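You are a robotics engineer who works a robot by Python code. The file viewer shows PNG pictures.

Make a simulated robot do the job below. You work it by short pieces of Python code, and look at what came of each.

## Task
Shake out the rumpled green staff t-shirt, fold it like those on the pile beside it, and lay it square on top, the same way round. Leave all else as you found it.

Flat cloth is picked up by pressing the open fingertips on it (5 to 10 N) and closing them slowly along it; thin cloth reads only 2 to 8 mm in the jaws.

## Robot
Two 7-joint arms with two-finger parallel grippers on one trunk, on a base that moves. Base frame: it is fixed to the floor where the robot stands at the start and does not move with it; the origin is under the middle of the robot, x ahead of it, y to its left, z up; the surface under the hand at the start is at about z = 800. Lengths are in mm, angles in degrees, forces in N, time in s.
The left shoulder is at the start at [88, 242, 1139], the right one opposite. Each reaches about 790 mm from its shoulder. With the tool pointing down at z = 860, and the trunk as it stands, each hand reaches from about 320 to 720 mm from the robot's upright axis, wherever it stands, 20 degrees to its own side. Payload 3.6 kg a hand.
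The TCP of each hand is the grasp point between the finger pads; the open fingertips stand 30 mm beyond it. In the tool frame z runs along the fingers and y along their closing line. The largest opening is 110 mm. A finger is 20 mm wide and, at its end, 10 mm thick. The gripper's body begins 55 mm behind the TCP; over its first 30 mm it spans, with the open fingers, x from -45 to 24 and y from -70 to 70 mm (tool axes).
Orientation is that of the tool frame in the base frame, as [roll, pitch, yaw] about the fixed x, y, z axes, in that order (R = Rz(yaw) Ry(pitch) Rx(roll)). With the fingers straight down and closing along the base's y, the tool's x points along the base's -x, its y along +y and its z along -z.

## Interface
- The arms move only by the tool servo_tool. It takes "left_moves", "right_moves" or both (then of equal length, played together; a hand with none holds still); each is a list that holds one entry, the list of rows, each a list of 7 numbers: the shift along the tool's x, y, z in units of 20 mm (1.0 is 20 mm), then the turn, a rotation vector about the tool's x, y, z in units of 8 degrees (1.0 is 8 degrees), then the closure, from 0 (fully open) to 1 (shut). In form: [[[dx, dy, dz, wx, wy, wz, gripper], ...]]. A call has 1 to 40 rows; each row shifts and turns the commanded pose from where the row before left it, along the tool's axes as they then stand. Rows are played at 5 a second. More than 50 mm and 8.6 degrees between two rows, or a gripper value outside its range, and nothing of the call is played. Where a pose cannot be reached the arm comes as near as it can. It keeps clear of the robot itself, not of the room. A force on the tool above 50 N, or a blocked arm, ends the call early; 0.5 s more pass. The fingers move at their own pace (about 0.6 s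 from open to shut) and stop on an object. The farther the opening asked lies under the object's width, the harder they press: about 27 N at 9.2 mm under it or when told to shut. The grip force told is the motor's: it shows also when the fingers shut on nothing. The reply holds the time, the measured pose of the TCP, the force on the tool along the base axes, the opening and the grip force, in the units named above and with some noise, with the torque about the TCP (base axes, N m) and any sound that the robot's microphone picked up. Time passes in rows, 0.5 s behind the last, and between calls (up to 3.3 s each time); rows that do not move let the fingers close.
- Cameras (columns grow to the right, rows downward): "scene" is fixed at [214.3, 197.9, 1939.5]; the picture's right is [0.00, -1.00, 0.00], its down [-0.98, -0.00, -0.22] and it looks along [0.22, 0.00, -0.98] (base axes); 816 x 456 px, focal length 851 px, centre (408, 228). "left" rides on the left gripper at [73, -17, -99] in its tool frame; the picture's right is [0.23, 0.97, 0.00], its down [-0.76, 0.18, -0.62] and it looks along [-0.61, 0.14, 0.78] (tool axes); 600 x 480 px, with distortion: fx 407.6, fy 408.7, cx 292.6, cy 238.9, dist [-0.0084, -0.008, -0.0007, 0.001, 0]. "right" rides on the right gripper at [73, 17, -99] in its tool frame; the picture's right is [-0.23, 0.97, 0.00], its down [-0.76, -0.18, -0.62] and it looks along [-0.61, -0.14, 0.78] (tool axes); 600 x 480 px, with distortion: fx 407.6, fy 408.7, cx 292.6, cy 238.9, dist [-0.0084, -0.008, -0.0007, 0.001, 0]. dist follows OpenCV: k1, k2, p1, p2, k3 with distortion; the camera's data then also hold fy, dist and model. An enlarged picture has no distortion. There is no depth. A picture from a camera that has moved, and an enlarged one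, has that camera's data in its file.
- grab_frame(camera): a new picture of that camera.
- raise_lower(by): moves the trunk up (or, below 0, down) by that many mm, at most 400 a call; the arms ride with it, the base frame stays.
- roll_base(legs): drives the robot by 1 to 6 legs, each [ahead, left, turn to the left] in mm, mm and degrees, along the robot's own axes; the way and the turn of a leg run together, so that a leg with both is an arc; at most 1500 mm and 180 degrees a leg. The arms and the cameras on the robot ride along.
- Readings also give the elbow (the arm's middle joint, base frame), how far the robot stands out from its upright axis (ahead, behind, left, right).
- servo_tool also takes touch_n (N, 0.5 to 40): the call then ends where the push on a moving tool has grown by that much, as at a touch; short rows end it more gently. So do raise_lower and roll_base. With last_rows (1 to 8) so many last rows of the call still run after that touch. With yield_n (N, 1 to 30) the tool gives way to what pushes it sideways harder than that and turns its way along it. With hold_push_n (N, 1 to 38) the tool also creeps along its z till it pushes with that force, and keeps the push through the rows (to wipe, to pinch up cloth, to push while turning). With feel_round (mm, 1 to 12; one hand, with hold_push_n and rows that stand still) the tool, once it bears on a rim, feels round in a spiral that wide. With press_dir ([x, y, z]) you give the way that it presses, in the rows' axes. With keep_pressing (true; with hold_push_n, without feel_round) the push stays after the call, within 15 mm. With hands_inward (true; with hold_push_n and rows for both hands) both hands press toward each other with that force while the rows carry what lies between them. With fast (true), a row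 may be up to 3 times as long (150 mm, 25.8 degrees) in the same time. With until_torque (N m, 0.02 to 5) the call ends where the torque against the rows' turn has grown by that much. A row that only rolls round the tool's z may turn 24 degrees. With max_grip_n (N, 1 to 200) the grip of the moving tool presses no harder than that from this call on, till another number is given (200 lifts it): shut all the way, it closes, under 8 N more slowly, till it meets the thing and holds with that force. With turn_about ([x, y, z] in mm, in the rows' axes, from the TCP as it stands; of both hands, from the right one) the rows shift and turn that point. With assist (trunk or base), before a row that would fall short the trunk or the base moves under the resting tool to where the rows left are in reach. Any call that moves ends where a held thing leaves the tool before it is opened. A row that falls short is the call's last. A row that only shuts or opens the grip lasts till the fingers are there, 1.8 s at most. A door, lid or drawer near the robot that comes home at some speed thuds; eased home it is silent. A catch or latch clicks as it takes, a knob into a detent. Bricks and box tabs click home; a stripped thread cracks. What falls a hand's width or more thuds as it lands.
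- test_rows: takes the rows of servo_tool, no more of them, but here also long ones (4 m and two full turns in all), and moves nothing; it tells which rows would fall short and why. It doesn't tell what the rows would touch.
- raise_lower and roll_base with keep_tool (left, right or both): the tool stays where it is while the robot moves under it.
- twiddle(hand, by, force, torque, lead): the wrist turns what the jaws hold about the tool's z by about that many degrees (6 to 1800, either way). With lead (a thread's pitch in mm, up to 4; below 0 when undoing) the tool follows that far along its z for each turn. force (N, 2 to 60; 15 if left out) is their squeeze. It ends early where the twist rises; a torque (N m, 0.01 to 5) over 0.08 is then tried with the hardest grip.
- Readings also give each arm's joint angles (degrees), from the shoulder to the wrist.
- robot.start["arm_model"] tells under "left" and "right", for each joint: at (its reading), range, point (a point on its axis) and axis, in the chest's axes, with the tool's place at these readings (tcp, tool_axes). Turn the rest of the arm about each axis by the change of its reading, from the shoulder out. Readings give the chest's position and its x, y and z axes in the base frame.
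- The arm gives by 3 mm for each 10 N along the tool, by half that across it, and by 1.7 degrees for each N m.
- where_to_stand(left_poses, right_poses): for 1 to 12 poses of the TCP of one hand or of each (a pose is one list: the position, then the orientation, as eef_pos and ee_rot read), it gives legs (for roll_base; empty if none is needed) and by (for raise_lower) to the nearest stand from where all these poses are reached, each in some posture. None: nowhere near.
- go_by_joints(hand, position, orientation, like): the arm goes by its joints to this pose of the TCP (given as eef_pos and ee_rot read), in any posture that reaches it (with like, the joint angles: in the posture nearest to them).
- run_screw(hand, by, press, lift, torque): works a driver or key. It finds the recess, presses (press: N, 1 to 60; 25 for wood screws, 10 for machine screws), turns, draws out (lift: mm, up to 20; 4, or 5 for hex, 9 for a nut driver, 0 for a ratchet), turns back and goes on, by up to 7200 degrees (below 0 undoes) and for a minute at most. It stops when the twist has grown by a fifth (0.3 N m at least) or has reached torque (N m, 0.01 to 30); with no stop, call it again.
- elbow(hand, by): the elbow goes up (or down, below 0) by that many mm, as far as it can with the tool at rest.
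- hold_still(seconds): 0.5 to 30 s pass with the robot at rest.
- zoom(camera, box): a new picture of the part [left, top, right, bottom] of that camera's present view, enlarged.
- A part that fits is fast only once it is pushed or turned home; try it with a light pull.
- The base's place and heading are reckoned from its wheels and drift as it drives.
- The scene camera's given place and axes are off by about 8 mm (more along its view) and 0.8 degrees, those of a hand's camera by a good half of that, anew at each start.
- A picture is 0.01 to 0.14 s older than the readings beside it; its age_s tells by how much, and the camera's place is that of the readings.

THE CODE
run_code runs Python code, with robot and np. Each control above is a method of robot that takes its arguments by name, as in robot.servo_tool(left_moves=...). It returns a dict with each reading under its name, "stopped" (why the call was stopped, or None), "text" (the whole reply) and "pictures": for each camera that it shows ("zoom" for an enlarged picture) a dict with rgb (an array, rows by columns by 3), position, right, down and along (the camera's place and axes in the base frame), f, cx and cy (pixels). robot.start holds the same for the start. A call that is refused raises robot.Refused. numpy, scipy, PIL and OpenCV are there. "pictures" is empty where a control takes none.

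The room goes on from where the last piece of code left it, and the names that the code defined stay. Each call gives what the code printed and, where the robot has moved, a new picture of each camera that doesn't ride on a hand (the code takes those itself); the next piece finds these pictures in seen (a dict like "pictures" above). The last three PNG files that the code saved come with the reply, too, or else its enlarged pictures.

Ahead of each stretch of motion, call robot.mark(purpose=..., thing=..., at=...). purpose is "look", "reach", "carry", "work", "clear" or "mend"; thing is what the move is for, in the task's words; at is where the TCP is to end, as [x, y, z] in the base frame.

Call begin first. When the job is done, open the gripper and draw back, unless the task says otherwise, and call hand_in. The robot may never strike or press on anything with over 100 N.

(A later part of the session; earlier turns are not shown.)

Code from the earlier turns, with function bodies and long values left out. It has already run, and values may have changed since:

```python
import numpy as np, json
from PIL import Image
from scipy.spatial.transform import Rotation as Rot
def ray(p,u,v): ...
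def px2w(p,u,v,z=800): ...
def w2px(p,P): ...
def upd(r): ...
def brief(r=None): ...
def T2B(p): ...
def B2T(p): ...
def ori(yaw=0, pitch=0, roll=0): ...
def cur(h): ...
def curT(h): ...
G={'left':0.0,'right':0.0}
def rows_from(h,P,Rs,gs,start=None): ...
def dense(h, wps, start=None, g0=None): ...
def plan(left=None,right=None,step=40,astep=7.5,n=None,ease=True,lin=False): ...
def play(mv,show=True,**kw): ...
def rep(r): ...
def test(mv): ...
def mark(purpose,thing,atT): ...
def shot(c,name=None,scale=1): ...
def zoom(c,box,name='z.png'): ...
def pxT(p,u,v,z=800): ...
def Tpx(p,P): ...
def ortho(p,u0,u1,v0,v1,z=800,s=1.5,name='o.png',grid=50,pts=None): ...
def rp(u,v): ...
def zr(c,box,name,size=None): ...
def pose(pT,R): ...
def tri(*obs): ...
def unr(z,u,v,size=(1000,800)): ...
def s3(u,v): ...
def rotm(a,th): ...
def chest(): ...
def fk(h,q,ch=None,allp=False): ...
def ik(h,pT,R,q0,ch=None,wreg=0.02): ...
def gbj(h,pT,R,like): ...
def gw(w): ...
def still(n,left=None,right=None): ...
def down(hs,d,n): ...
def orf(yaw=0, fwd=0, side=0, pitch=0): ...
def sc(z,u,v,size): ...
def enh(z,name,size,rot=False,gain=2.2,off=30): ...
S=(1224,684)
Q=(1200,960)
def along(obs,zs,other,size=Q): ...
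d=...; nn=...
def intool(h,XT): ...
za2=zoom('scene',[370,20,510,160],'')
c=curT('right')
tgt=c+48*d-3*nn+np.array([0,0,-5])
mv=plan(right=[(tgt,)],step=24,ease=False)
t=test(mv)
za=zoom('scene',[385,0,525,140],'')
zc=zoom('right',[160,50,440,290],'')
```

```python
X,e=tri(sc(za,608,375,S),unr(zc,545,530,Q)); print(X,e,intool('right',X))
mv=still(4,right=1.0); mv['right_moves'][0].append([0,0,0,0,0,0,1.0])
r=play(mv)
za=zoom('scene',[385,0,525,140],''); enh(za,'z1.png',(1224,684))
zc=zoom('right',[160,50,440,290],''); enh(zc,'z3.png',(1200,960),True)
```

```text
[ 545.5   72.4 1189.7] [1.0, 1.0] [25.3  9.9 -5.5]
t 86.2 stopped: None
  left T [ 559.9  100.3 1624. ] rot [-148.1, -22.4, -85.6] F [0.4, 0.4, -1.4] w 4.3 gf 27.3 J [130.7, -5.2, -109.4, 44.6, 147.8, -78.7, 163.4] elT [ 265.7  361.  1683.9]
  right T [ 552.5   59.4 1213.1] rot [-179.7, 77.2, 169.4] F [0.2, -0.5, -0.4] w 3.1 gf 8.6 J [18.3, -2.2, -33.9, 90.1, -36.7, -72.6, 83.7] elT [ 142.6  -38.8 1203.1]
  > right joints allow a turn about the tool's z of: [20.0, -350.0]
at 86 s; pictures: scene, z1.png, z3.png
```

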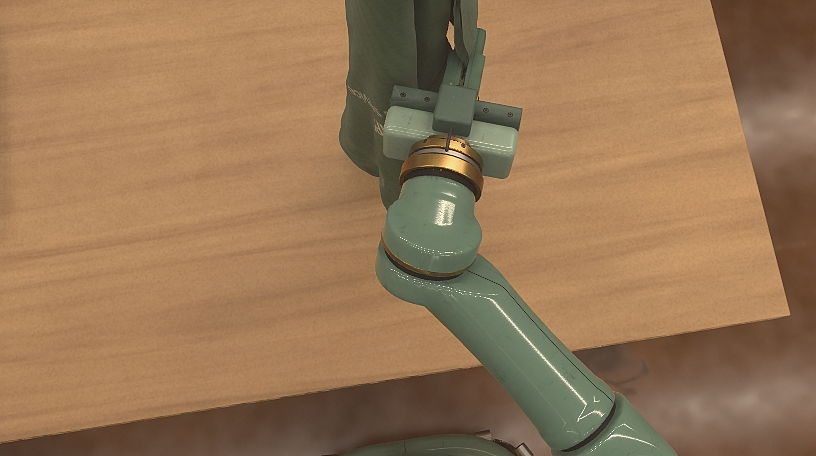

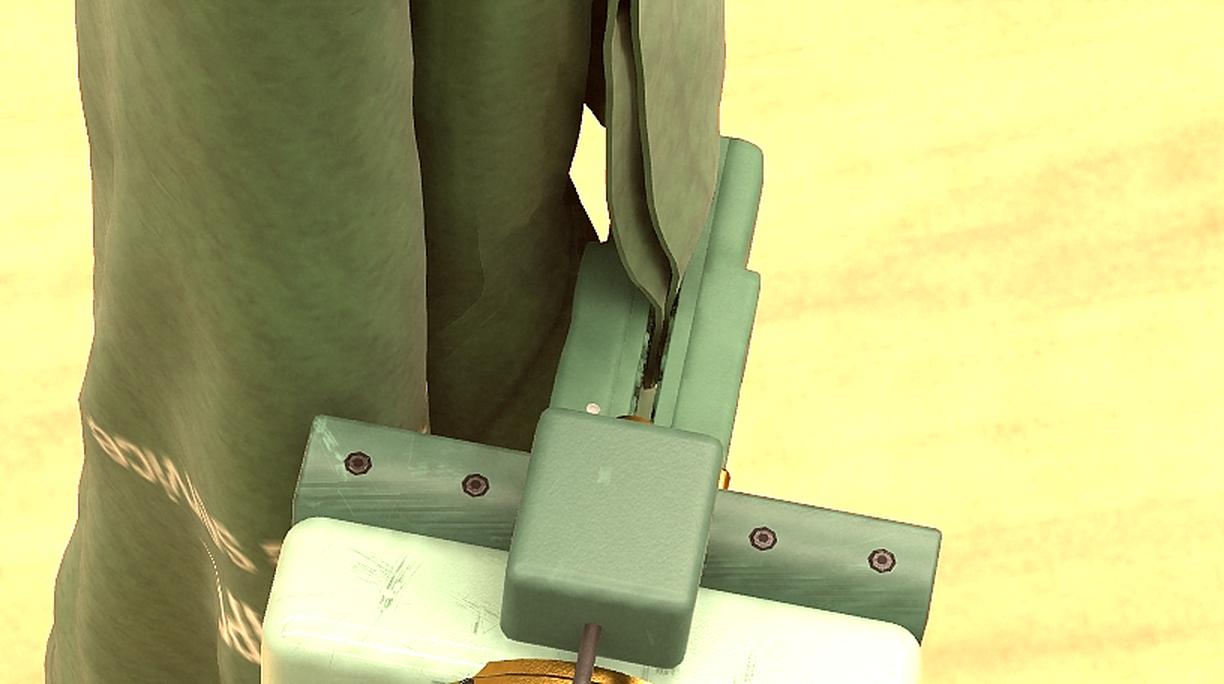

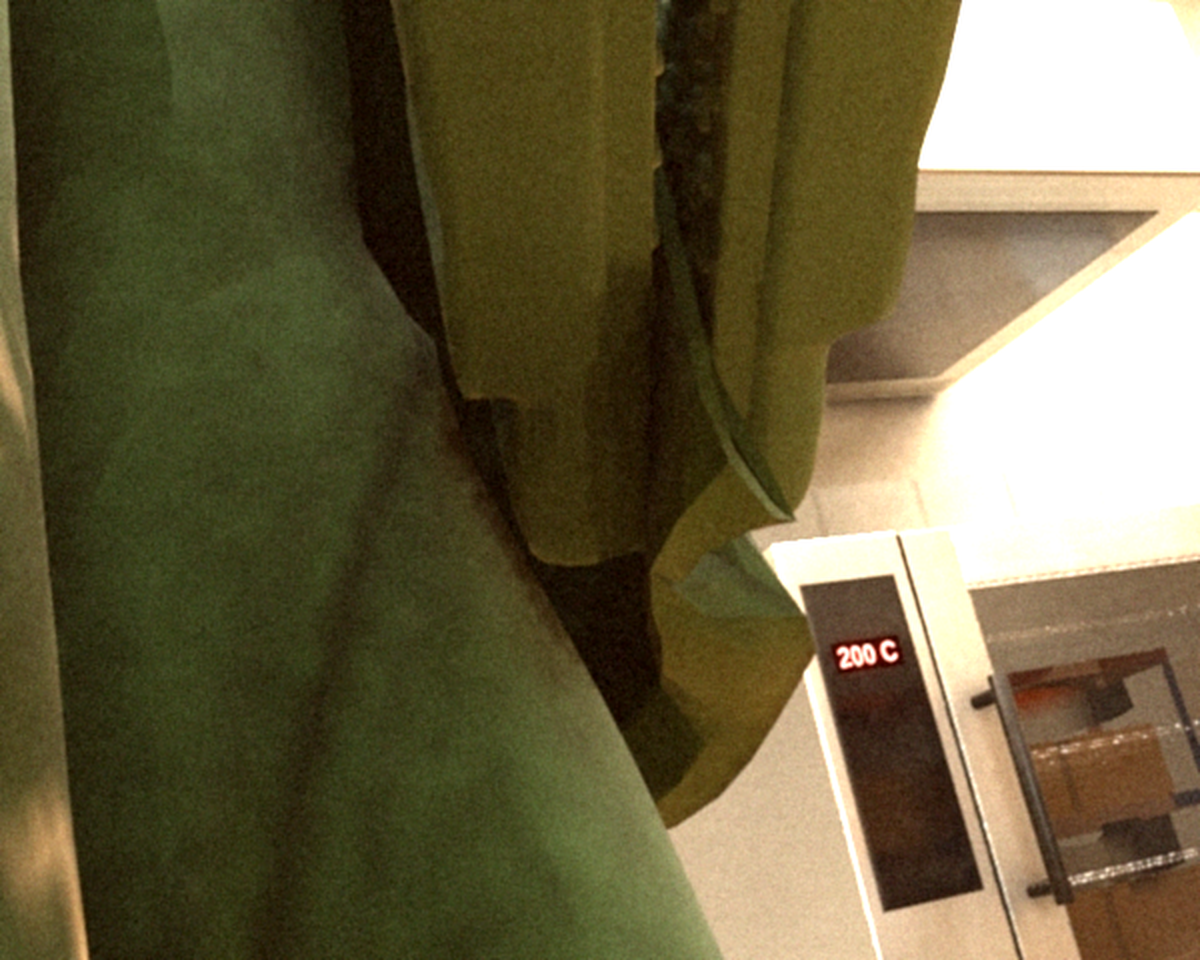

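```python
def gpt(h,P,R): return P+R.apply([0,0,18 if h=='left' else 10])
def simrows(h,rows,start=None):
    p,R=start or cur(h); out=[]
    for w in rows:
        p=p+R.apply(np.array(w[:3])*20); R=R*Rot.from_rotvec(np.radians(np.array(w[3:6])*8)); out.append((p,R))
    return out
def dists(mv):
    L=simrows('left',mv['left_moves'][0]);Rr=simrows('right',mv['right_moves'][0])
    return np.array([np.linalg.norm(gpt('left',*a)-gpt('right',*b)) for a,b in zip(L,Rr)])
lw=[([548,175,1620],orf(68,28,-20)),([535,275,1605],orf(45,27,-12)),([525,365,1585],orf(20,25,-5))]
rw=[([545,10,1265],orf(0,72)*Rot.from_euler('z',-15,degrees=True)),([532,-20,1400],orf(0,58)*Rot.from_euler('z',-55,degrees=True)),([520,-15,1575],orf(90,45))]
mv=plan(left=lw,right=rw,step=35,astep=7)
print(dists(mv)); t=test(mv)
```

```text
[397.6 391.9 386.7 381.8 376.9 371.6 366.3 361.2 356.8 353.2 350.6 349.1 349.8 353.4 360.4 371.1 378.6]
17 rows: every row is in reach
at 86 s; pictures: scene
```

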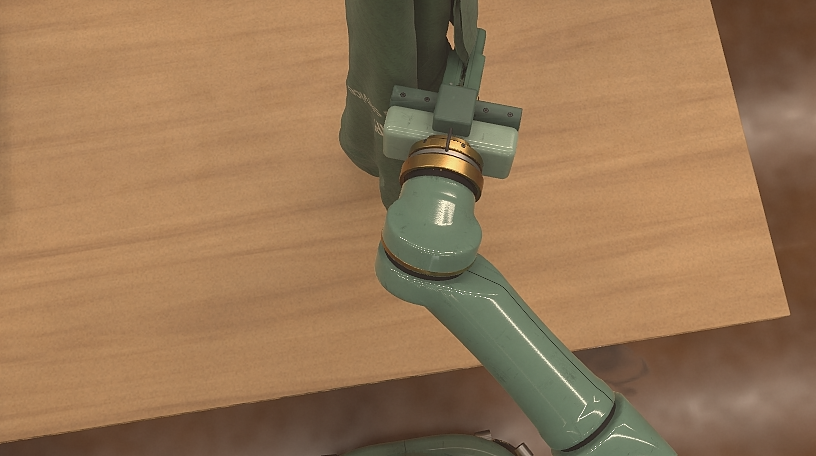

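```python
mark('work','t-shirt (spread it by its hem corners)',[520,-15,1575])
r=play(mv)
R9=shot('right','');Image.fromarray(R9['rgb'][::-1,::-1]).save('right.png')
L9=shot('left','');Image.fromarray(L9['rgb'][::-1,::-1]).save('left.png')
```

```text
t 90.1 stopped: None
  left T [ 524.9  365.8 1586.4] rot [-166.0, 21.1, -147.1] F [0.3, -0.6, -0.4] w 4.3 gf 27.0 J [131.8, 32.9, -104.6, 79.4, 139.4, -101.5, 98.0] elT [ 238.   562.7 1670.1]
  right T [ 520.2  -16.2 1575. ] rot [-135.0, 0.0, -81.1] F [0.2, 0.8, -0.8] w 3.1 gf 8.2 J [90.4, 31.1, -46.6, 101.6, 109.6, -141.7, 14.4] elT [ 302.  -209.7 1512. ]
  > left joints allow a turn about the tool's z of: [310.0, -100.0]
  > right joints allow a turn about the tool's z of: [170.0, -190.0]
at 92 s; pictures: scene, right.png, left.png
```

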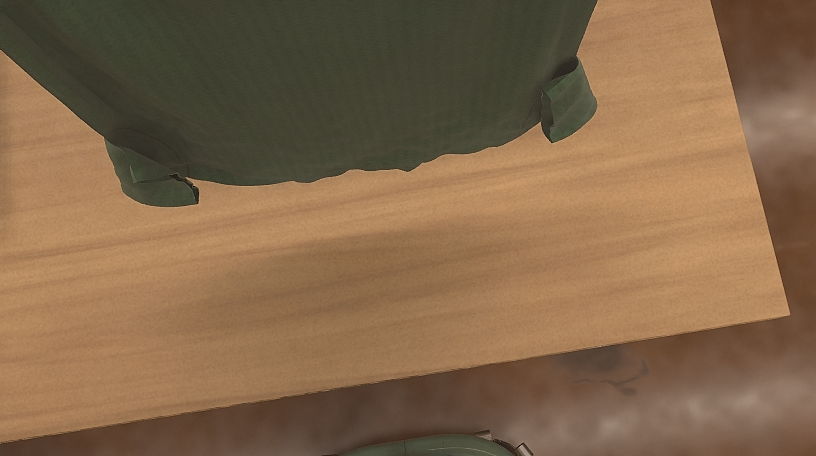

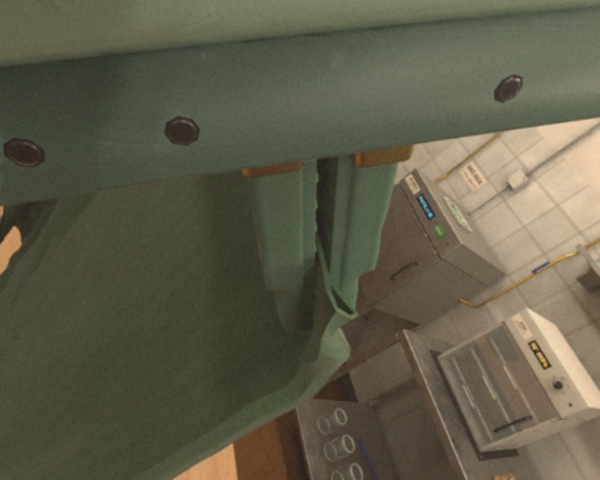

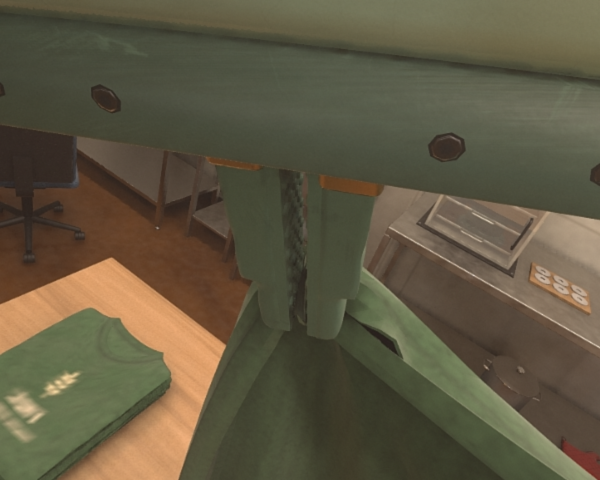

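```python
def shifts(offL,offR):
    mv={}
    for h,off in(('left',offL),('right',offR)):
        if off is None: continue
        p,R=cur(h); mv[h+'_moves']=[rows_from(h,[p+T2B(o) for o in off],[R]*len(off),[G[h]]*len(off))]
    return mv
seq=[(0,20),(-15,80),(15,0),(-15,80),(15,0),(-15,80),(5,10),(0,10),(0,10)]
oL=[[a,8,b-4] for a,b in seq]; oR=[[a,-8,b] for a,b in seq]
mv=shifts(oL,oR); print(dists(mv)); t=test(mv)
if 'every row' in t['text']:
    mark('work','t-shirt (shake it out)',curT('right')+oR[-1])
    r=play(mv,fast=True)
    R9=shot('right','');Image.fromarray(R9['rgb'][::-1,::-1]).save('right.png')
    L9=shot('left','');Image.fromarray(L9['rgb'][::-1,::-1]).save('left.png')
```

```text
[396.6 396.6 396.6 396.6 396.6 396.6 396.6 396.6 396.6]
9 rows: every row is in reach
t 97.2 stopped: None
  left T [ 524.2  373.  1592. ] rot [-166.3, 21.3, -147.2] F [0.4, -0.7, -0.6] w 4.3 gf 27.1 J [131.9, 33.4, -103.9, 78.8, 139.8, -103.3, 97.8] elT [ 236.4  565.1 1669.1]
  right T [ 519.6  -25.3 1585.7] rot [-134.9, 0.1, -81.2] F [0.1, 0.6, -1.0] w 3.1 gf 8.5 J [95.8, 34.8, -52.3, 100.5, 109.8, -134.3, 10.7] elT [ 290.3 -226.2 1533.9]
  > left joints allow a turn about the tool's z of: [310.0, -100.0]
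  > right joints allow a turn about the tool's z of: [170.0, -190.0]
at 99 s; pictures: scene, right.png, left.png
```

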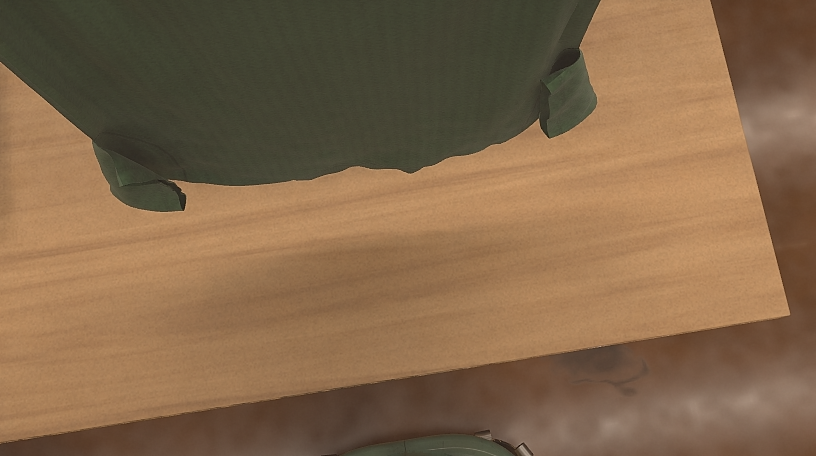

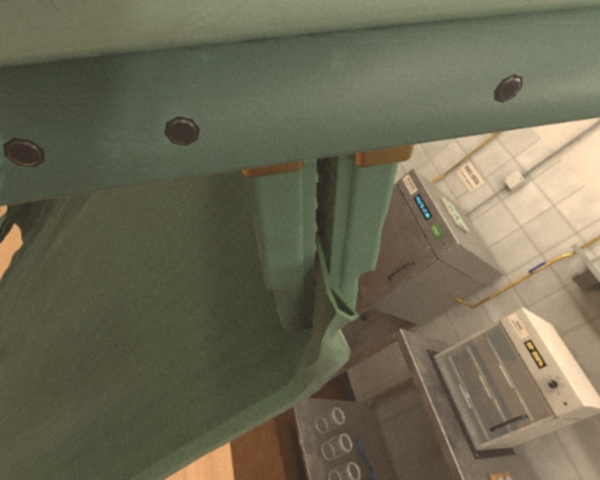

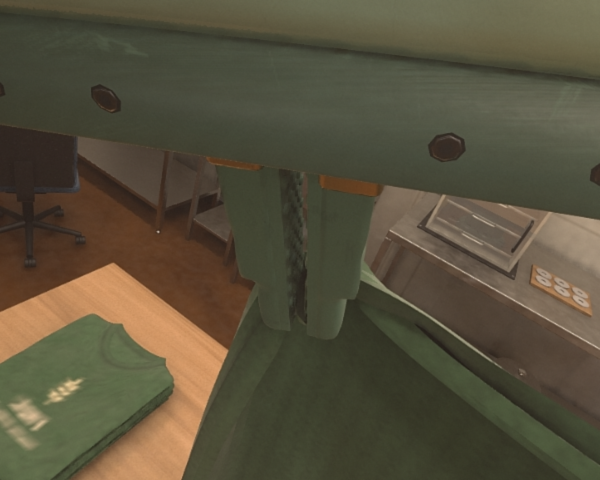

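```python
Sx=shot('scene','')
def atu(p,u,v,U):
    o,dd=ray(p,u,v); o=B2T(o);dd=B2T(dd); return o+dd*(U-o[0])/dd[0]
for uv in((297,181),(411,173),(185,180),(540,122),(185,210),(549,138)):
    print(uv,atu(Sx,*uv,540),atu(Sx,*uv,500))
for U in(900,930,960,990):
  for pit in(15,30,45):
    r=robot.where_to_stand(left_poses=[pose([U,375,835],ori(10,pit))],right_poses=[pose([U,-25,835],orf(90,pit))]); print(U,pit,r['text'].replace('\n',' '))
```

```text
(297, 181) [540.  252.4 944.1] [ 500.   240.2 1078. ]
(411, 173) [540.  112.3 905.5] [ 500.   118.9 1044.6]
(185, 180) [ 540.   371.1 1012.6] [ 500.   343.  1137.3]
(540, 122) [ 540.   -33.8 1033.2] [ 500.    -7.5 1155.1]
(185, 210) [540.  402.6 889.7] [ 500.   370.3 1030.9]
(549, 138) [540.  -54.9 967.7] [ 500.   -25.7 1098.4]
900 15 legs: [[1200.0, 0.0, 0.0]] by: -300.0
900 30 legs: [[1200.0, 0.0, 0.0]] by: -300.0
900 45 legs: [[1200.0, 0.0, 0.0]] by: -300.0
930 15 legs: [[1200.0, 0.0, 0.0]] by: -300.0
930 30 legs: [[1200.0, 0.0, 0.0]] by: -300.0
930 45 legs: [[1200.0, 0.0, 0.0]] by: -300.0
960 15 legs: [[1200.0, 0.0, 0.0]] by: -300.0
960 30 legs: [[1200.0, 0.0, 0.0]] by: -300.0
960 45 legs: [[1200.0, 0.0, 0.0]] by: -300.0
990 15 legs: [[1200.0, 0.0, 0.0]] by: -300.0
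990 30 legs: [[1200.0, 0.0, 0.0]] by: -300.0
990 45 legs: [[1200.0, 0.0, 0.0]] by: -300.0
at 99 s; pictures: scene
```

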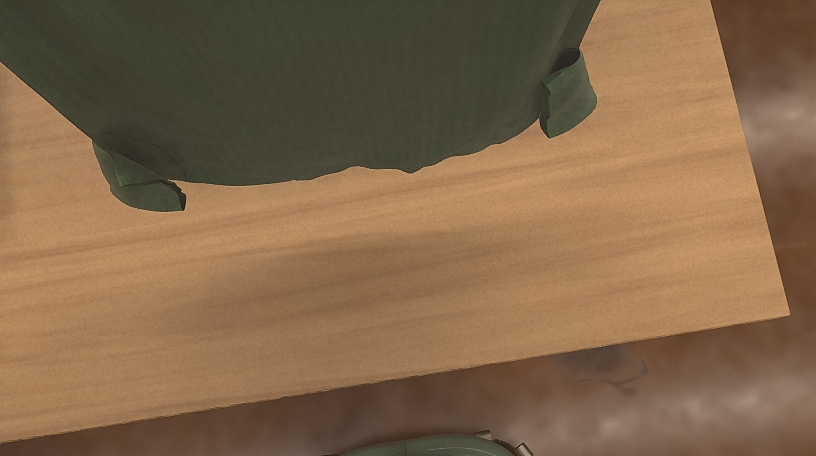

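```python
for tl,zz in((25,1570),(35,1570),(35,1600)):
    mv=plan(left=[([255,379,zz+3],orf(15,tl-5,-5))],right=[([250,-29,zz],orf(90,tl))],n=13)
    print(dists(mv)); t=test(mv)
    if 'every row' in t['text']:
        mark('carry','t-shirt (to the near edge of the table)',[250,-29,zz])
        r=play(mv); break
```

```text
[397.4 398.2 399.  399.8 400.6 401.4 402.2 403.  403.8 404.6 405.4 406.2 406.6]
13 rows: every row is in reach
t 102.0 stopped: None
  left T [ 256.9  379.2 1570.7] rot [-169.4, 18.0, -153.7] F [0.6, -1.2, -0.7] w 4.3 gf 26.8 J [169.3, 54.4, -114.9, 130.3, 163.9, -102.5, 116.7] elT [  76.2  655.1 1689.1]
  right T [ 250.2  -29.  1570.3] rot [-155.1, 0.1, -81.1] F [0.7, 0.6, -0.6] w 3.1 gf 8.8 J [155.4, 54.9, -95.6, 133.3, 163.9, -115.4, 27.0] elT [ 111.6 -305.1 1674.9]
  > left joints allow a turn about the tool's z of: [0.0, 0.0]
  > right joints allow a turn about the tool's z of: [150.0, -200.0]
at 102 s; pictures: scene
```

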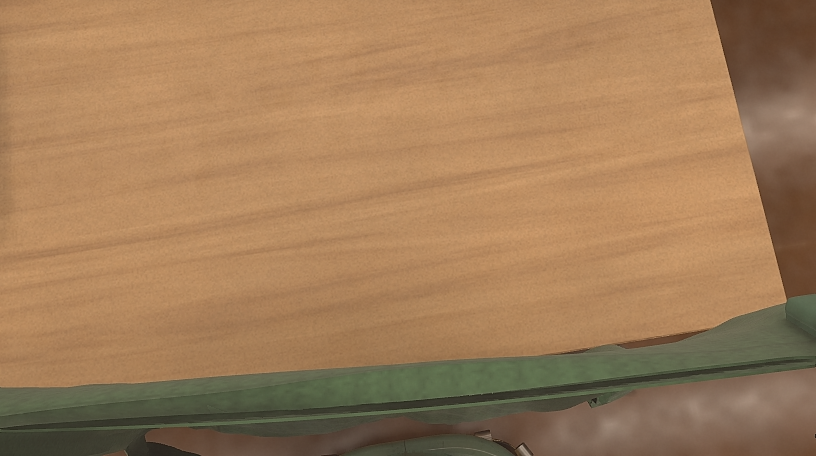

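```python
Ra=shot('right','');Image.fromarray(Ra['rgb'][::-1,::-1]).resize((1000,800),Image.LANCZOS).save('right.png')
za=zoom('scene',[100,300,700,456],''); enh(za,'z1.png',(1224,684),gain=1.6)
```

```text
at 107 s; pictures: right.png, z1.png
```

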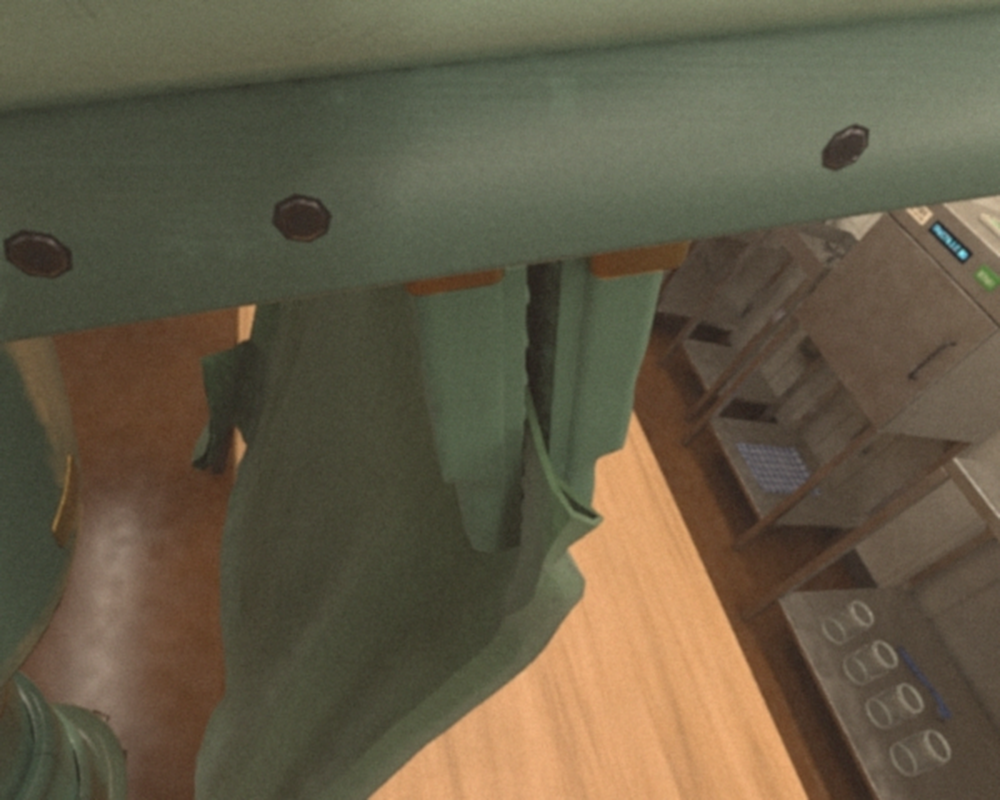

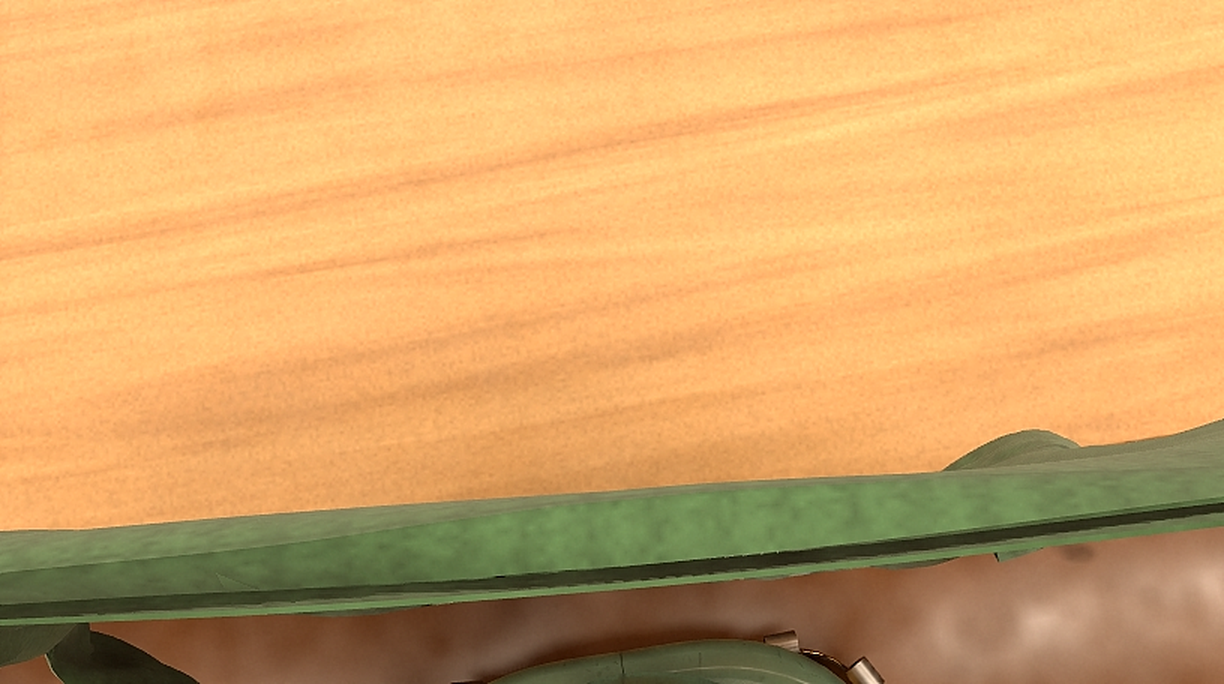

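```python
for U,tl in((220,8),(228,12),(235,15)):
    mv=plan(left=[([U+6,380,1515],orf(12,tl,-3)),([U+6,380,1350],orf(10,0,0))],right=[([U,-29,1512],orf(90,tl+4)),([U,-29,1347],orf(90,5))],n=14)
    print(dists(mv)); t=test(mv)
    if 'every row' in t['text']:
        mark('carry','t-shirt (down in front of the table edge)',[U,-29,1347])
        r=play(mv); break
Ra=shot('right','');Image.fromarray(Ra['rgb'][::-1,::-1]).resize((1000,800),Image.LANCZOS).save('right.png')
```

```text
[407.  407.4 407.8 408.1 408.2 408.3 408.4 408.5 408.6 408.7 408.8 408.9 409.  409.1]
14 rows: left hand would fall short: row 1, 2, 3, 12, 14 (row 1: joint 1, 5 at its end (1 is at the shoulder); short by 9.0 mm and 2.0 degrees; the last pose is in reach with the trunk moved by -100.0 mm; with assist the robot looks for a place from which the rows are in reach)
right hand would fall short: row 2, 3, 7, 8, 9, 10, 11, 12, 13, 14 (row 2: joint 1, 5 at its end (1 is at the shoulder); short by 4.0 mm and 1.0 degrees; the last pose is in reach with the trunk moved by -150.0 mm; with assist the robot looks for a place from which the rows are in reach)
[407.  407.5 407.9 408.2 408.2 408.3 408.4 408.5 408.6 408.7 408.8 408.9 409.  409.1]
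14 rows: left hand would fall short: row 1, 9, 10, 11, 12, 13 (row 1: joint 1, 5 at its end (1 is at the shoulder); short by 9.0 mm and 2.0 degrees; the last pose is in reach with the trunk moved by -100.0 mm; with assist the robot looks for a place from which the rows are in reach)
right hand would fall short: row 6, 7, 8, 9, 10, 11, 12, 13, 14 (row 6: joint 4 at its end (1 is at the shoulder); short by 9.0 mm and 0.0 degrees; the last pose is in reach with the trunk moved by -150.0 mm; with assist the robot looks for a place from which the rows are in reach)
[407.  407.5 407.9 408.2 408.3 408.3 408.4 408.5 408.6 408.7 408.8 408.9 409.  409.1]
14 rows: left hand would fall short: row 8, 9, 10, 11, 12, 14 (row 8: joint 4 at its end (1 is at the shoulder); short by 10.0 mm and 1.0 degrees; the last pose is in reach with the trunk moved by -100.0 mm; with assist the robot looks for a place from which the rows are in reach)
right hand would fall short: row 6, 7, 8, 9, 10, 11, 12, 13 (row 6: joint 4 at its end (1 is at the shoulder); short by 16.0 mm and 1.0 degrees; the last pose is in reach with the trunk moved by -150.0 mm; with assist the robot looks for a place from which the rows are in reach)
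at 107 s; pictures: scene, right.png
```

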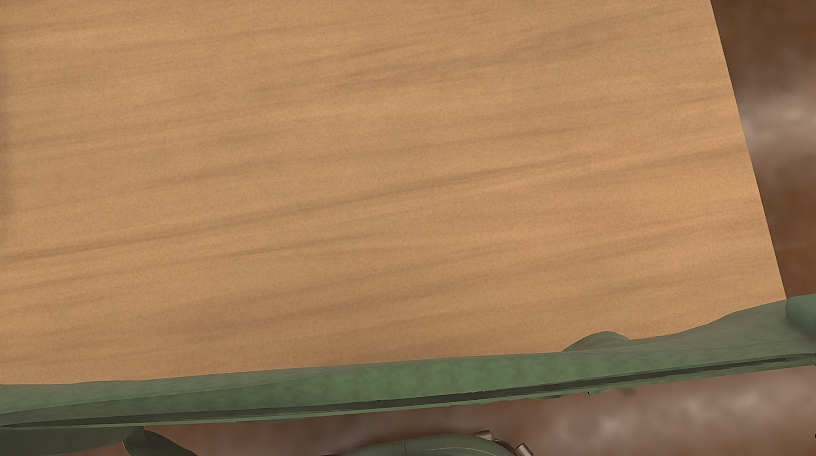

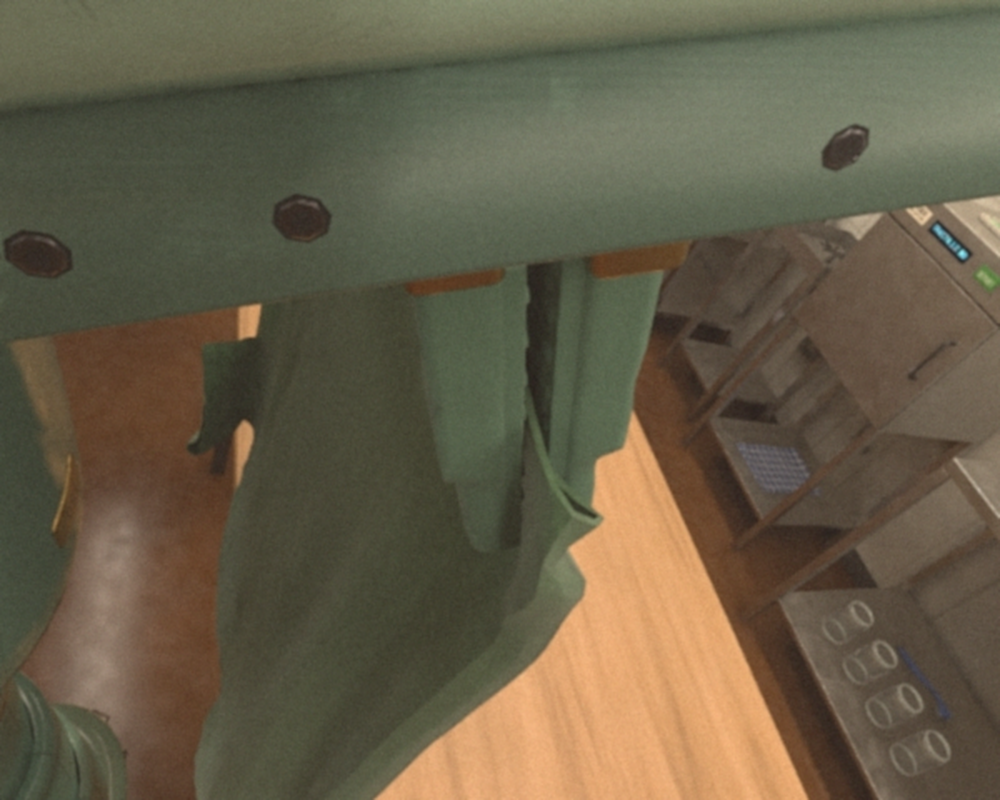

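```python
mark('carry','t-shirt (down in front of the table edge)',[215,-29,1350])
r=upd(robot.roll_base(legs=[[-70,0,0]])); rep(r); print(B2T([*r['robot x, y, heading'][:2],0]),r['robot x, y, heading'][2])
for U,tl in((215,10),(228,12),(235,15)):
    mv=plan(left=[([U-10,380,1470],orf(12,tl+3,-3)),([U+6,380,1350],orf(10,tl-5,0))],right=[([U-16,-29,1468],orf(90,tl+7)),([U,-29,1347],orf(90,tl))],n=12)
    print(dists(mv)); t=test(mv)
    if 'every row' in t['text']:
        r=play(mv); break
Ra=shot('right','');Image.fromarray(Ra['rgb'][::-1,::-1]).resize((1000,800),Image.LANCZOS).save('right.png')
```

```text
t 109.0 stopped: None
  left T [ 186.7  380.1 1570.6] rot [-169.4, 18.0, -153.7] F [0.8, -1.3, -0.4] w 4.3 gf 26.8 J [169.3, 54.4, -114.8, 130.3, 163.9, -102.6, 116.8] elT [   4.8  656.2 1689. ]
  right T [ 180.3  -28.4 1570.1] rot [-155.2, 0.1, -81.1] F [0.3, 0.9, -1.2] w 3.1 gf 9.3 J [155.3, 54.9, -95.5, 133.3, 163.8, -115.5, 27.0] elT [  39.9 -304.  1675. ]
[-68.2 173.2   0. ] 8.6
[407.2 407.4 407.7 407.9 408.1 408.3 408.4 408.6 408.8 408.9 409.  409.1]
12 rows: right hand would fall short: row 8, 9, 11 (row 8: joint 4 at its end (1 is at the shoulder); short by 21.0 mm and 1.0 degrees; the last pose is in reach with the trunk moved by -50.0 mm; with assist the robot looks for a place from which the rows are in reach)
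[407.2 407.4 407.7 407.9 408.1 408.3 408.4 408.6 408.7 408.9 409.  409.1]
12 rows: right hand would fall short: row 10 (row 10: joint 4 at its end (1 is at the shoulder); short by 21.0 mm and 1.0 degrees; the last pose is in reach with the trunk moved by -50.0 mm; with assist the robot looks for a place from which the rows are in reach)
[407.2 407.4 407.7 407.9 408.1 408.3 408.4 408.6 408.7 408.9 409.  409.1]
12 rows: right hand would fall short: row 8, 10 (row 8: joint 4 at its end (1 is at the shoulder); short by 11.0 mm and 0.0 degrees; the last pose is in reach with the trunk moved by -50.0 mm; with assist the robot looks for a place from which the rows are in reach)
at 111 s; pictures: scene, right.png
```

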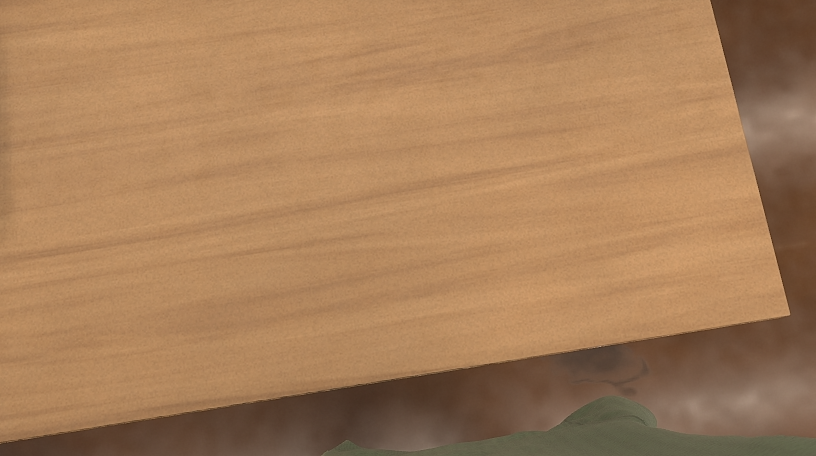

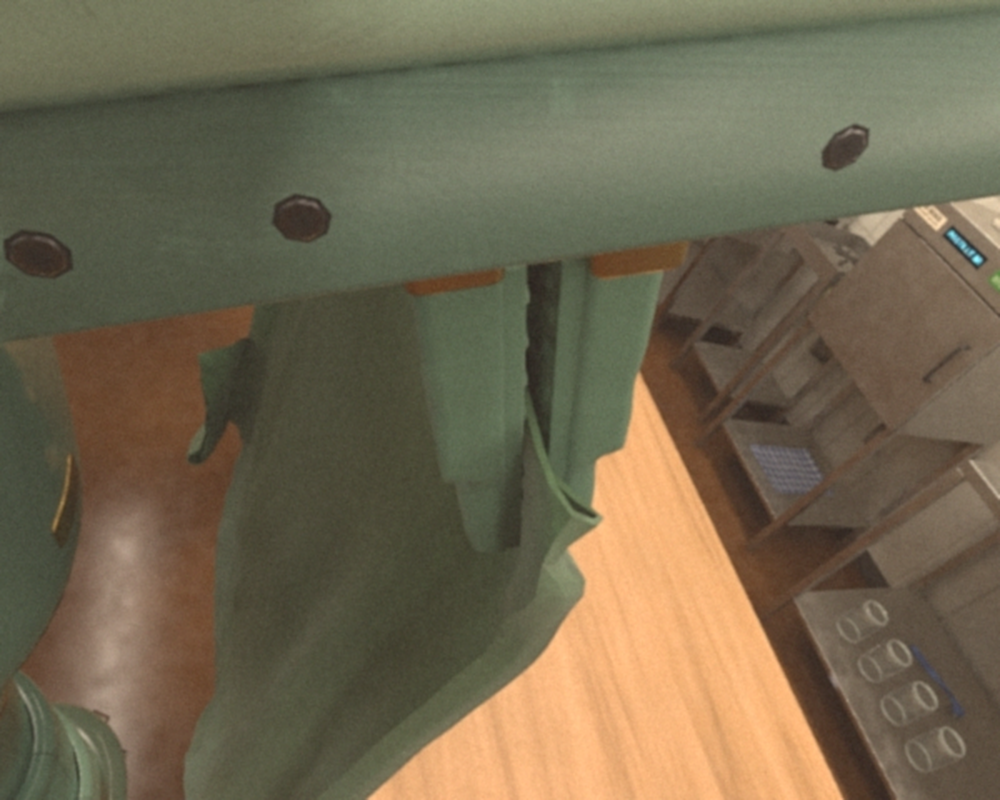

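```python
lw=[([218,380,1445],orf(12,14,-3)),([320,380,1345],orf(10,10,0)),([476,380,1270],orf(10,15,0))]
rw=[([212,-29,1443],orf(90,17)),([314,-29,1342],orf(90,12)),([470,-29,1267],orf(90,15))]
mv=plan(left=lw,right=rw,step=30)
print(dists(mv)); t=test(mv)
if 'every row' in t['text']:
    mark('work','t-shirt (draw it onto the table face down)',[470,-29,1267])
    r=play(mv)
    Ra=shot('right','');Image.fromarray(Ra['rgb'][::-1,::-1]).resize((1000,800),Image.LANCZOS).save('right.png')
```

```text
[407.1 407.4 407.6 407.9 408.2 408.5 408.7 408.8 409.  409.1 409.1 409.1 409.1 409.1 409.1 409.1]
16 rows: every row is in reach
t 118.1 stopped: None
  left T [ 473.6  379.5 1271.6] rot [-177.4, 14.7, -160.7] F [0.2, -1.5, -0.6] w 4.3 gf 27.4 J [99.4, 35.2, -110.4, 87.5, 107.9, -78.2, 86.3] elT [ 222.6  575.4 1523.8]
  right T [ 470.   -28.4 1268.3] rot [-164.9, 0.1, -80.9] F [-0.2, 1.0, -0.7] w 3.1 gf 8.3 J [94.7, 36.8, -103.7, 88.5, 105.1, -82.6, -12.1] elT [ 218.6 -230.2 1505. ]
  > left joints allow a turn about the tool's z of: [260.0, -100.0]
  > right joints allow a turn about the tool's z of: [200.0, -160.0]
at 119 s; pictures: scene, right.png
```

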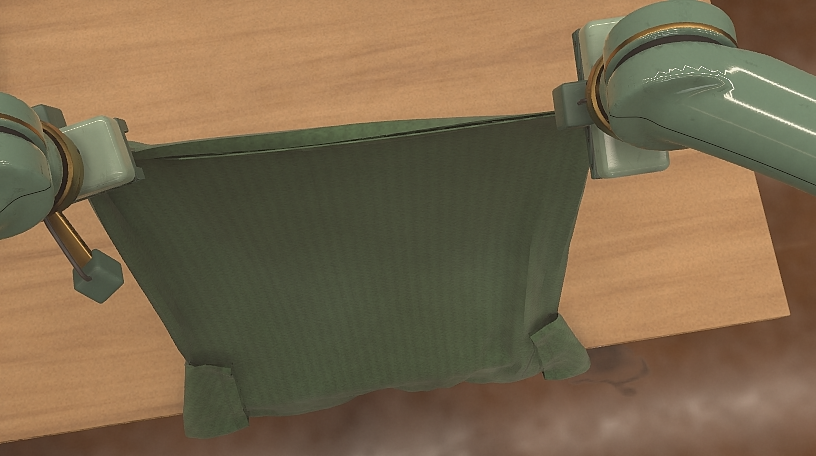

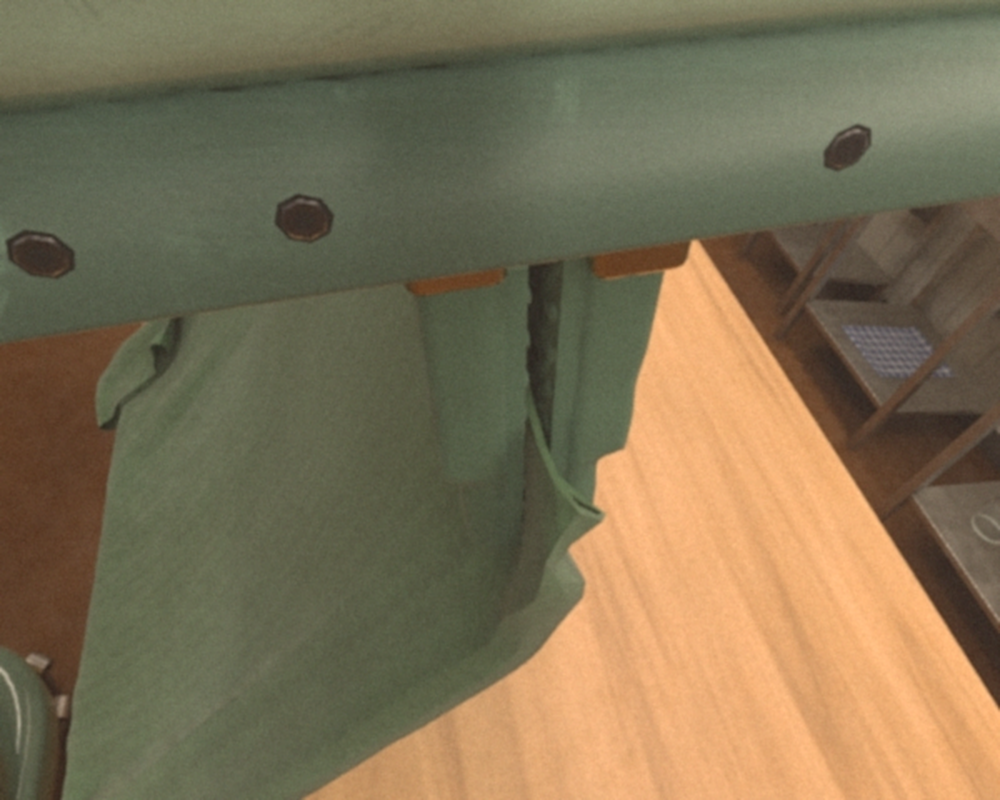

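```python
mark('work','t-shirt (draw it onto the table face down)',[470,-29,1267])
r=upd(robot.raise_lower(by=-400,keep_tool='both')); rep(r); print(B2T(r['chest position']),r['chest axes'],r['trunk travel left (down, up)'],r['stands out'])
```

```text
t 125.2 stopped: None
  left T [ 473.   379.5 1271.3] rot [-177.3, 14.7, -160.7] F [0.2, -1.7, -0.3] w 4.3 gf 27.1 J [146.8, 30.4, -105.4, 74.5, 157.4, -121.8, 94.4] elT [ 217.9  550.6 1345.2]
  right T [ 469.5  -28.5 1268.6] rot [-164.9, 0.0, -80.7] F [0.0, 1.3, -0.7] w 3.1 gf 9.0 J [143.6, 31.8, -99.6, 76.1, 155.9, -125.6, -1.8] elT [ 223.7 -205.5 1333. ]
  > left hand out of reach, approached as far as the arm can: row 1
[  -3.4  176.2 1148.5] [[0.9711, 0.1518, -0.1842], [-0.1544, 0.988, -0.0001], [0.182, 0.0285, 0.9829]] [-261.0, 502.0] [580.0, 320.0, 450.0, 460.0]
at 126 s; pictures: scene
```

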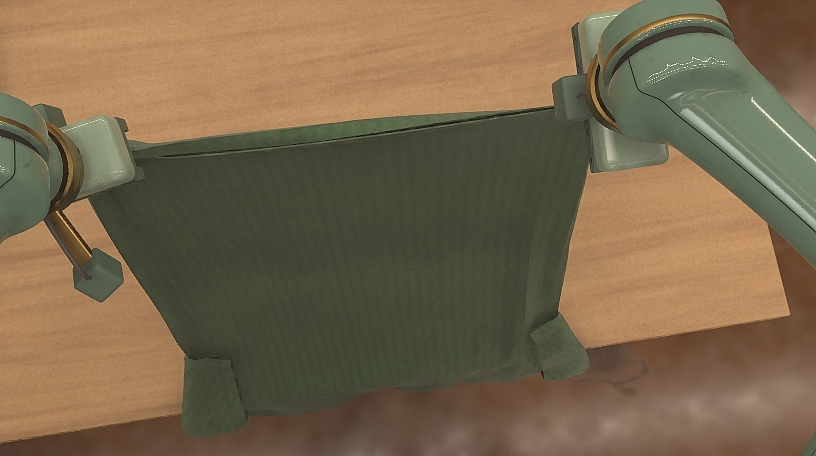

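```python
for U,tl in((680,33),(665,33),(650,30)):
    lw=[([590,380,1150],orf(10,22,0)),([U+4,380,965],orf(10,tl,0))]
    rw=[([584,-29,1148],orf(90,22)),([U,-29,962],orf(90,tl))]
    mv=plan(left=lw,right=rw,step=30)
    print(dists(mv)[[0,-1]]); t=test(mv)
    if 'every row' in t['text']:
        mark('work','t-shirt (draw it onto the table face down)',[U,-29,962])
        r=play(mv); print(r['stands out'],B2T(r['chest position']))
        Ra=shot('right','');Image.fromarray(Ra['rgb'][::-1,::-1]).resize((1000,800),Image.LANCZOS).save('right.png')
        break
```

```text
[408.2 409.1]
14 rows: every row is in reach
t 129.2 stopped: None
  left T [685.6 379.2 965.2] rot [-173.6, 32.5, -159.1] F [0.1, -1.3, -0.3] w 4.3 gf 27.0 J [103.6, 20.4, -101.8, 51.4, 97.2, -65.2, 65.2] elT [ 318.9  499.4 1154.1]
  right T [680.2 -30.3 960.2] rot [-146.9, 0.1, -81.3] F [0.2, 0.8, -0.2] w 3.1 gf 8.4 J [99.7, 22.0, -93.6, 53.7, 91.0, -69.1, -32.9] elT [ 315.6 -155.2 1138. ]
  > left joints allow a turn about the tool's z of: [230.0, -110.0]
  > right joints allow a turn about the tool's z of: [200.0, -130.0]
[780.0, 320.0, 400.0, 400.0] [  -2.6  176.  1147.6]
at 130 s; pictures: scene, right.png
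```

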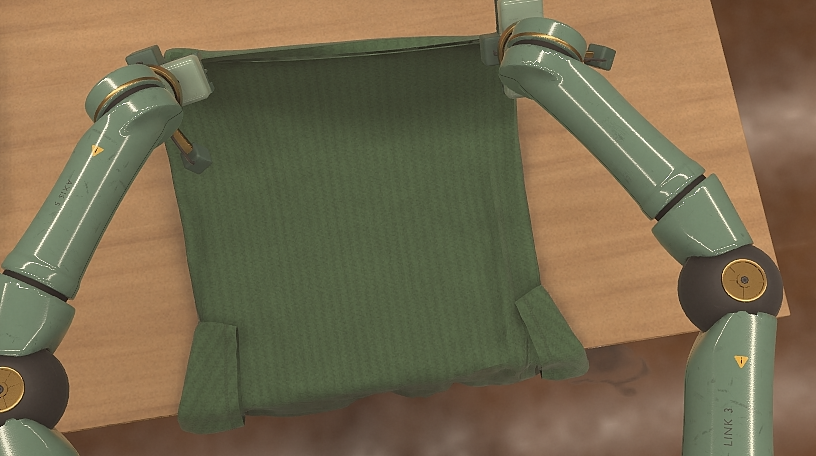

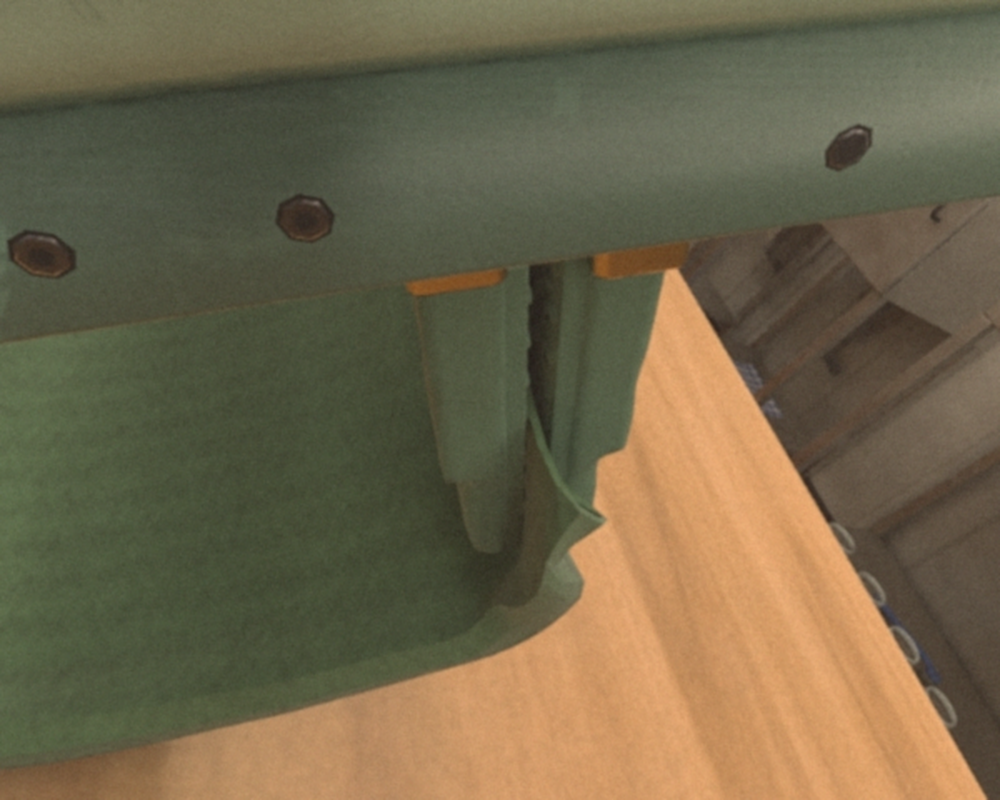

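```python
for U,tl in((715,40),(705,40),(695,38),(685,38)):
    lw=[([U+4,380,868],orf(10,tl,0))]
    rw=[([U,-29,866],orf(90,tl))]
    mv=plan(left=lw,right=rw,step=22)
    print(dists(mv)[[0,-1]]); t=test(mv)
    if 'every row' in t['text']:
        mark('work','t-shirt (draw it onto the table face down)',[U+170,-29,866])
        r=play(mv)
        r=upd(robot.roll_base(legs=[[170,0,0]])); rep(r); print(B2T([*r['robot x, y, heading'][:2],0]),r['robot x, y, heading'][2],B2T(r['chest position']))
        break
```

```text
[409.6 409.1]
6 rows: every row is in reach
t 131.5 stopped: None
  left T [719.1 380.2 867.5] rot [-171.6, 38.9, -158.1] F [0.1, -1.1, 0.1] w 4.3 gf 27.3 J [90.3, 10.2, -99.4, 28.8, 87.8, -45.3, 51.5] elT [ 323.4  443.8 1082.9]
  right T [714.9 -29.6 866. ] rot [-140.0, -0.1, -80.9] F [0.3, 0.9, -0.3] w 3.1 gf 8.2 J [88.5, 12.1, -92.9, 32.8, 79.8, -47.7, -45.3] elT [ 319.8 -103.2 1077.9]
  > left joints allow a turn about the tool's z of: [220.0, -120.0]
  > right joints allow a turn about the tool's z of: [220.0, -120.0]
t 134.9 stopped: None
  left T [886.2 380.1 867.3] rot [-171.6, 38.9, -158.1] F [0.1, -1.2, 0.1] w 4.3 gf 26.5 J [90.3, 10.2, -99.4, 28.9, 87.8, -45.4, 51.6] elT [ 489.6  443.9 1084.1]
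  right T [881.8 -29.6 865.8] rot [-140.1, -0.1, -80.9] F [0.3, 0.8, -0.5] w 3.1 gf 7.9 J [88.5, 12.1, -92.8, 32.8, 79.9, -47.7, -45.3] elT [ 486.7 -103.4 1078. ]
[ 98.  176.9   0. ] 9.0 [ 164.9  176.  1147.6]
at 135 s; pictures: scene
```

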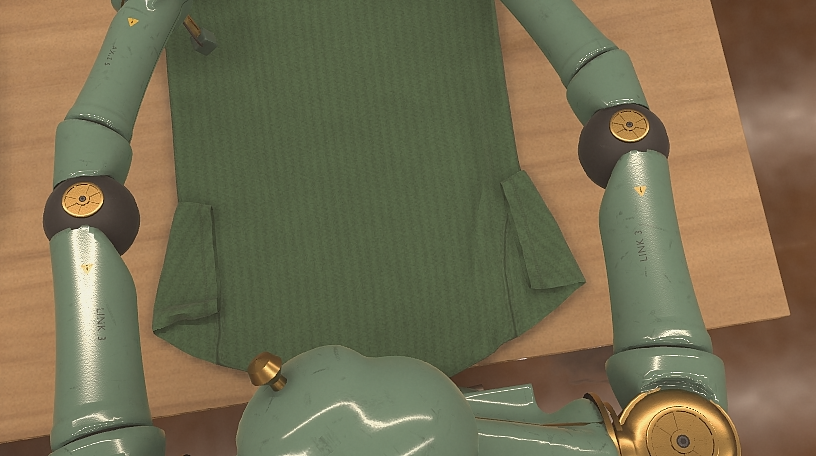

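```python
Sx=zoom('scene',[0,0,816,456],'')
Sx=shot('scene','')
ortho(Sx,250,900,-200,550,z=802,s=1.6,name='o.png')
Ra=shot('right','');Image.fromarray(Ra['rgb'][::-1,::-1]).save('right.png')
La=shot('left','');Image.fromarray(La['rgb'][::-1,::-1]).save('left.png')
```

```text
at 135 s; pictures: o.png, right.png, left.png
```

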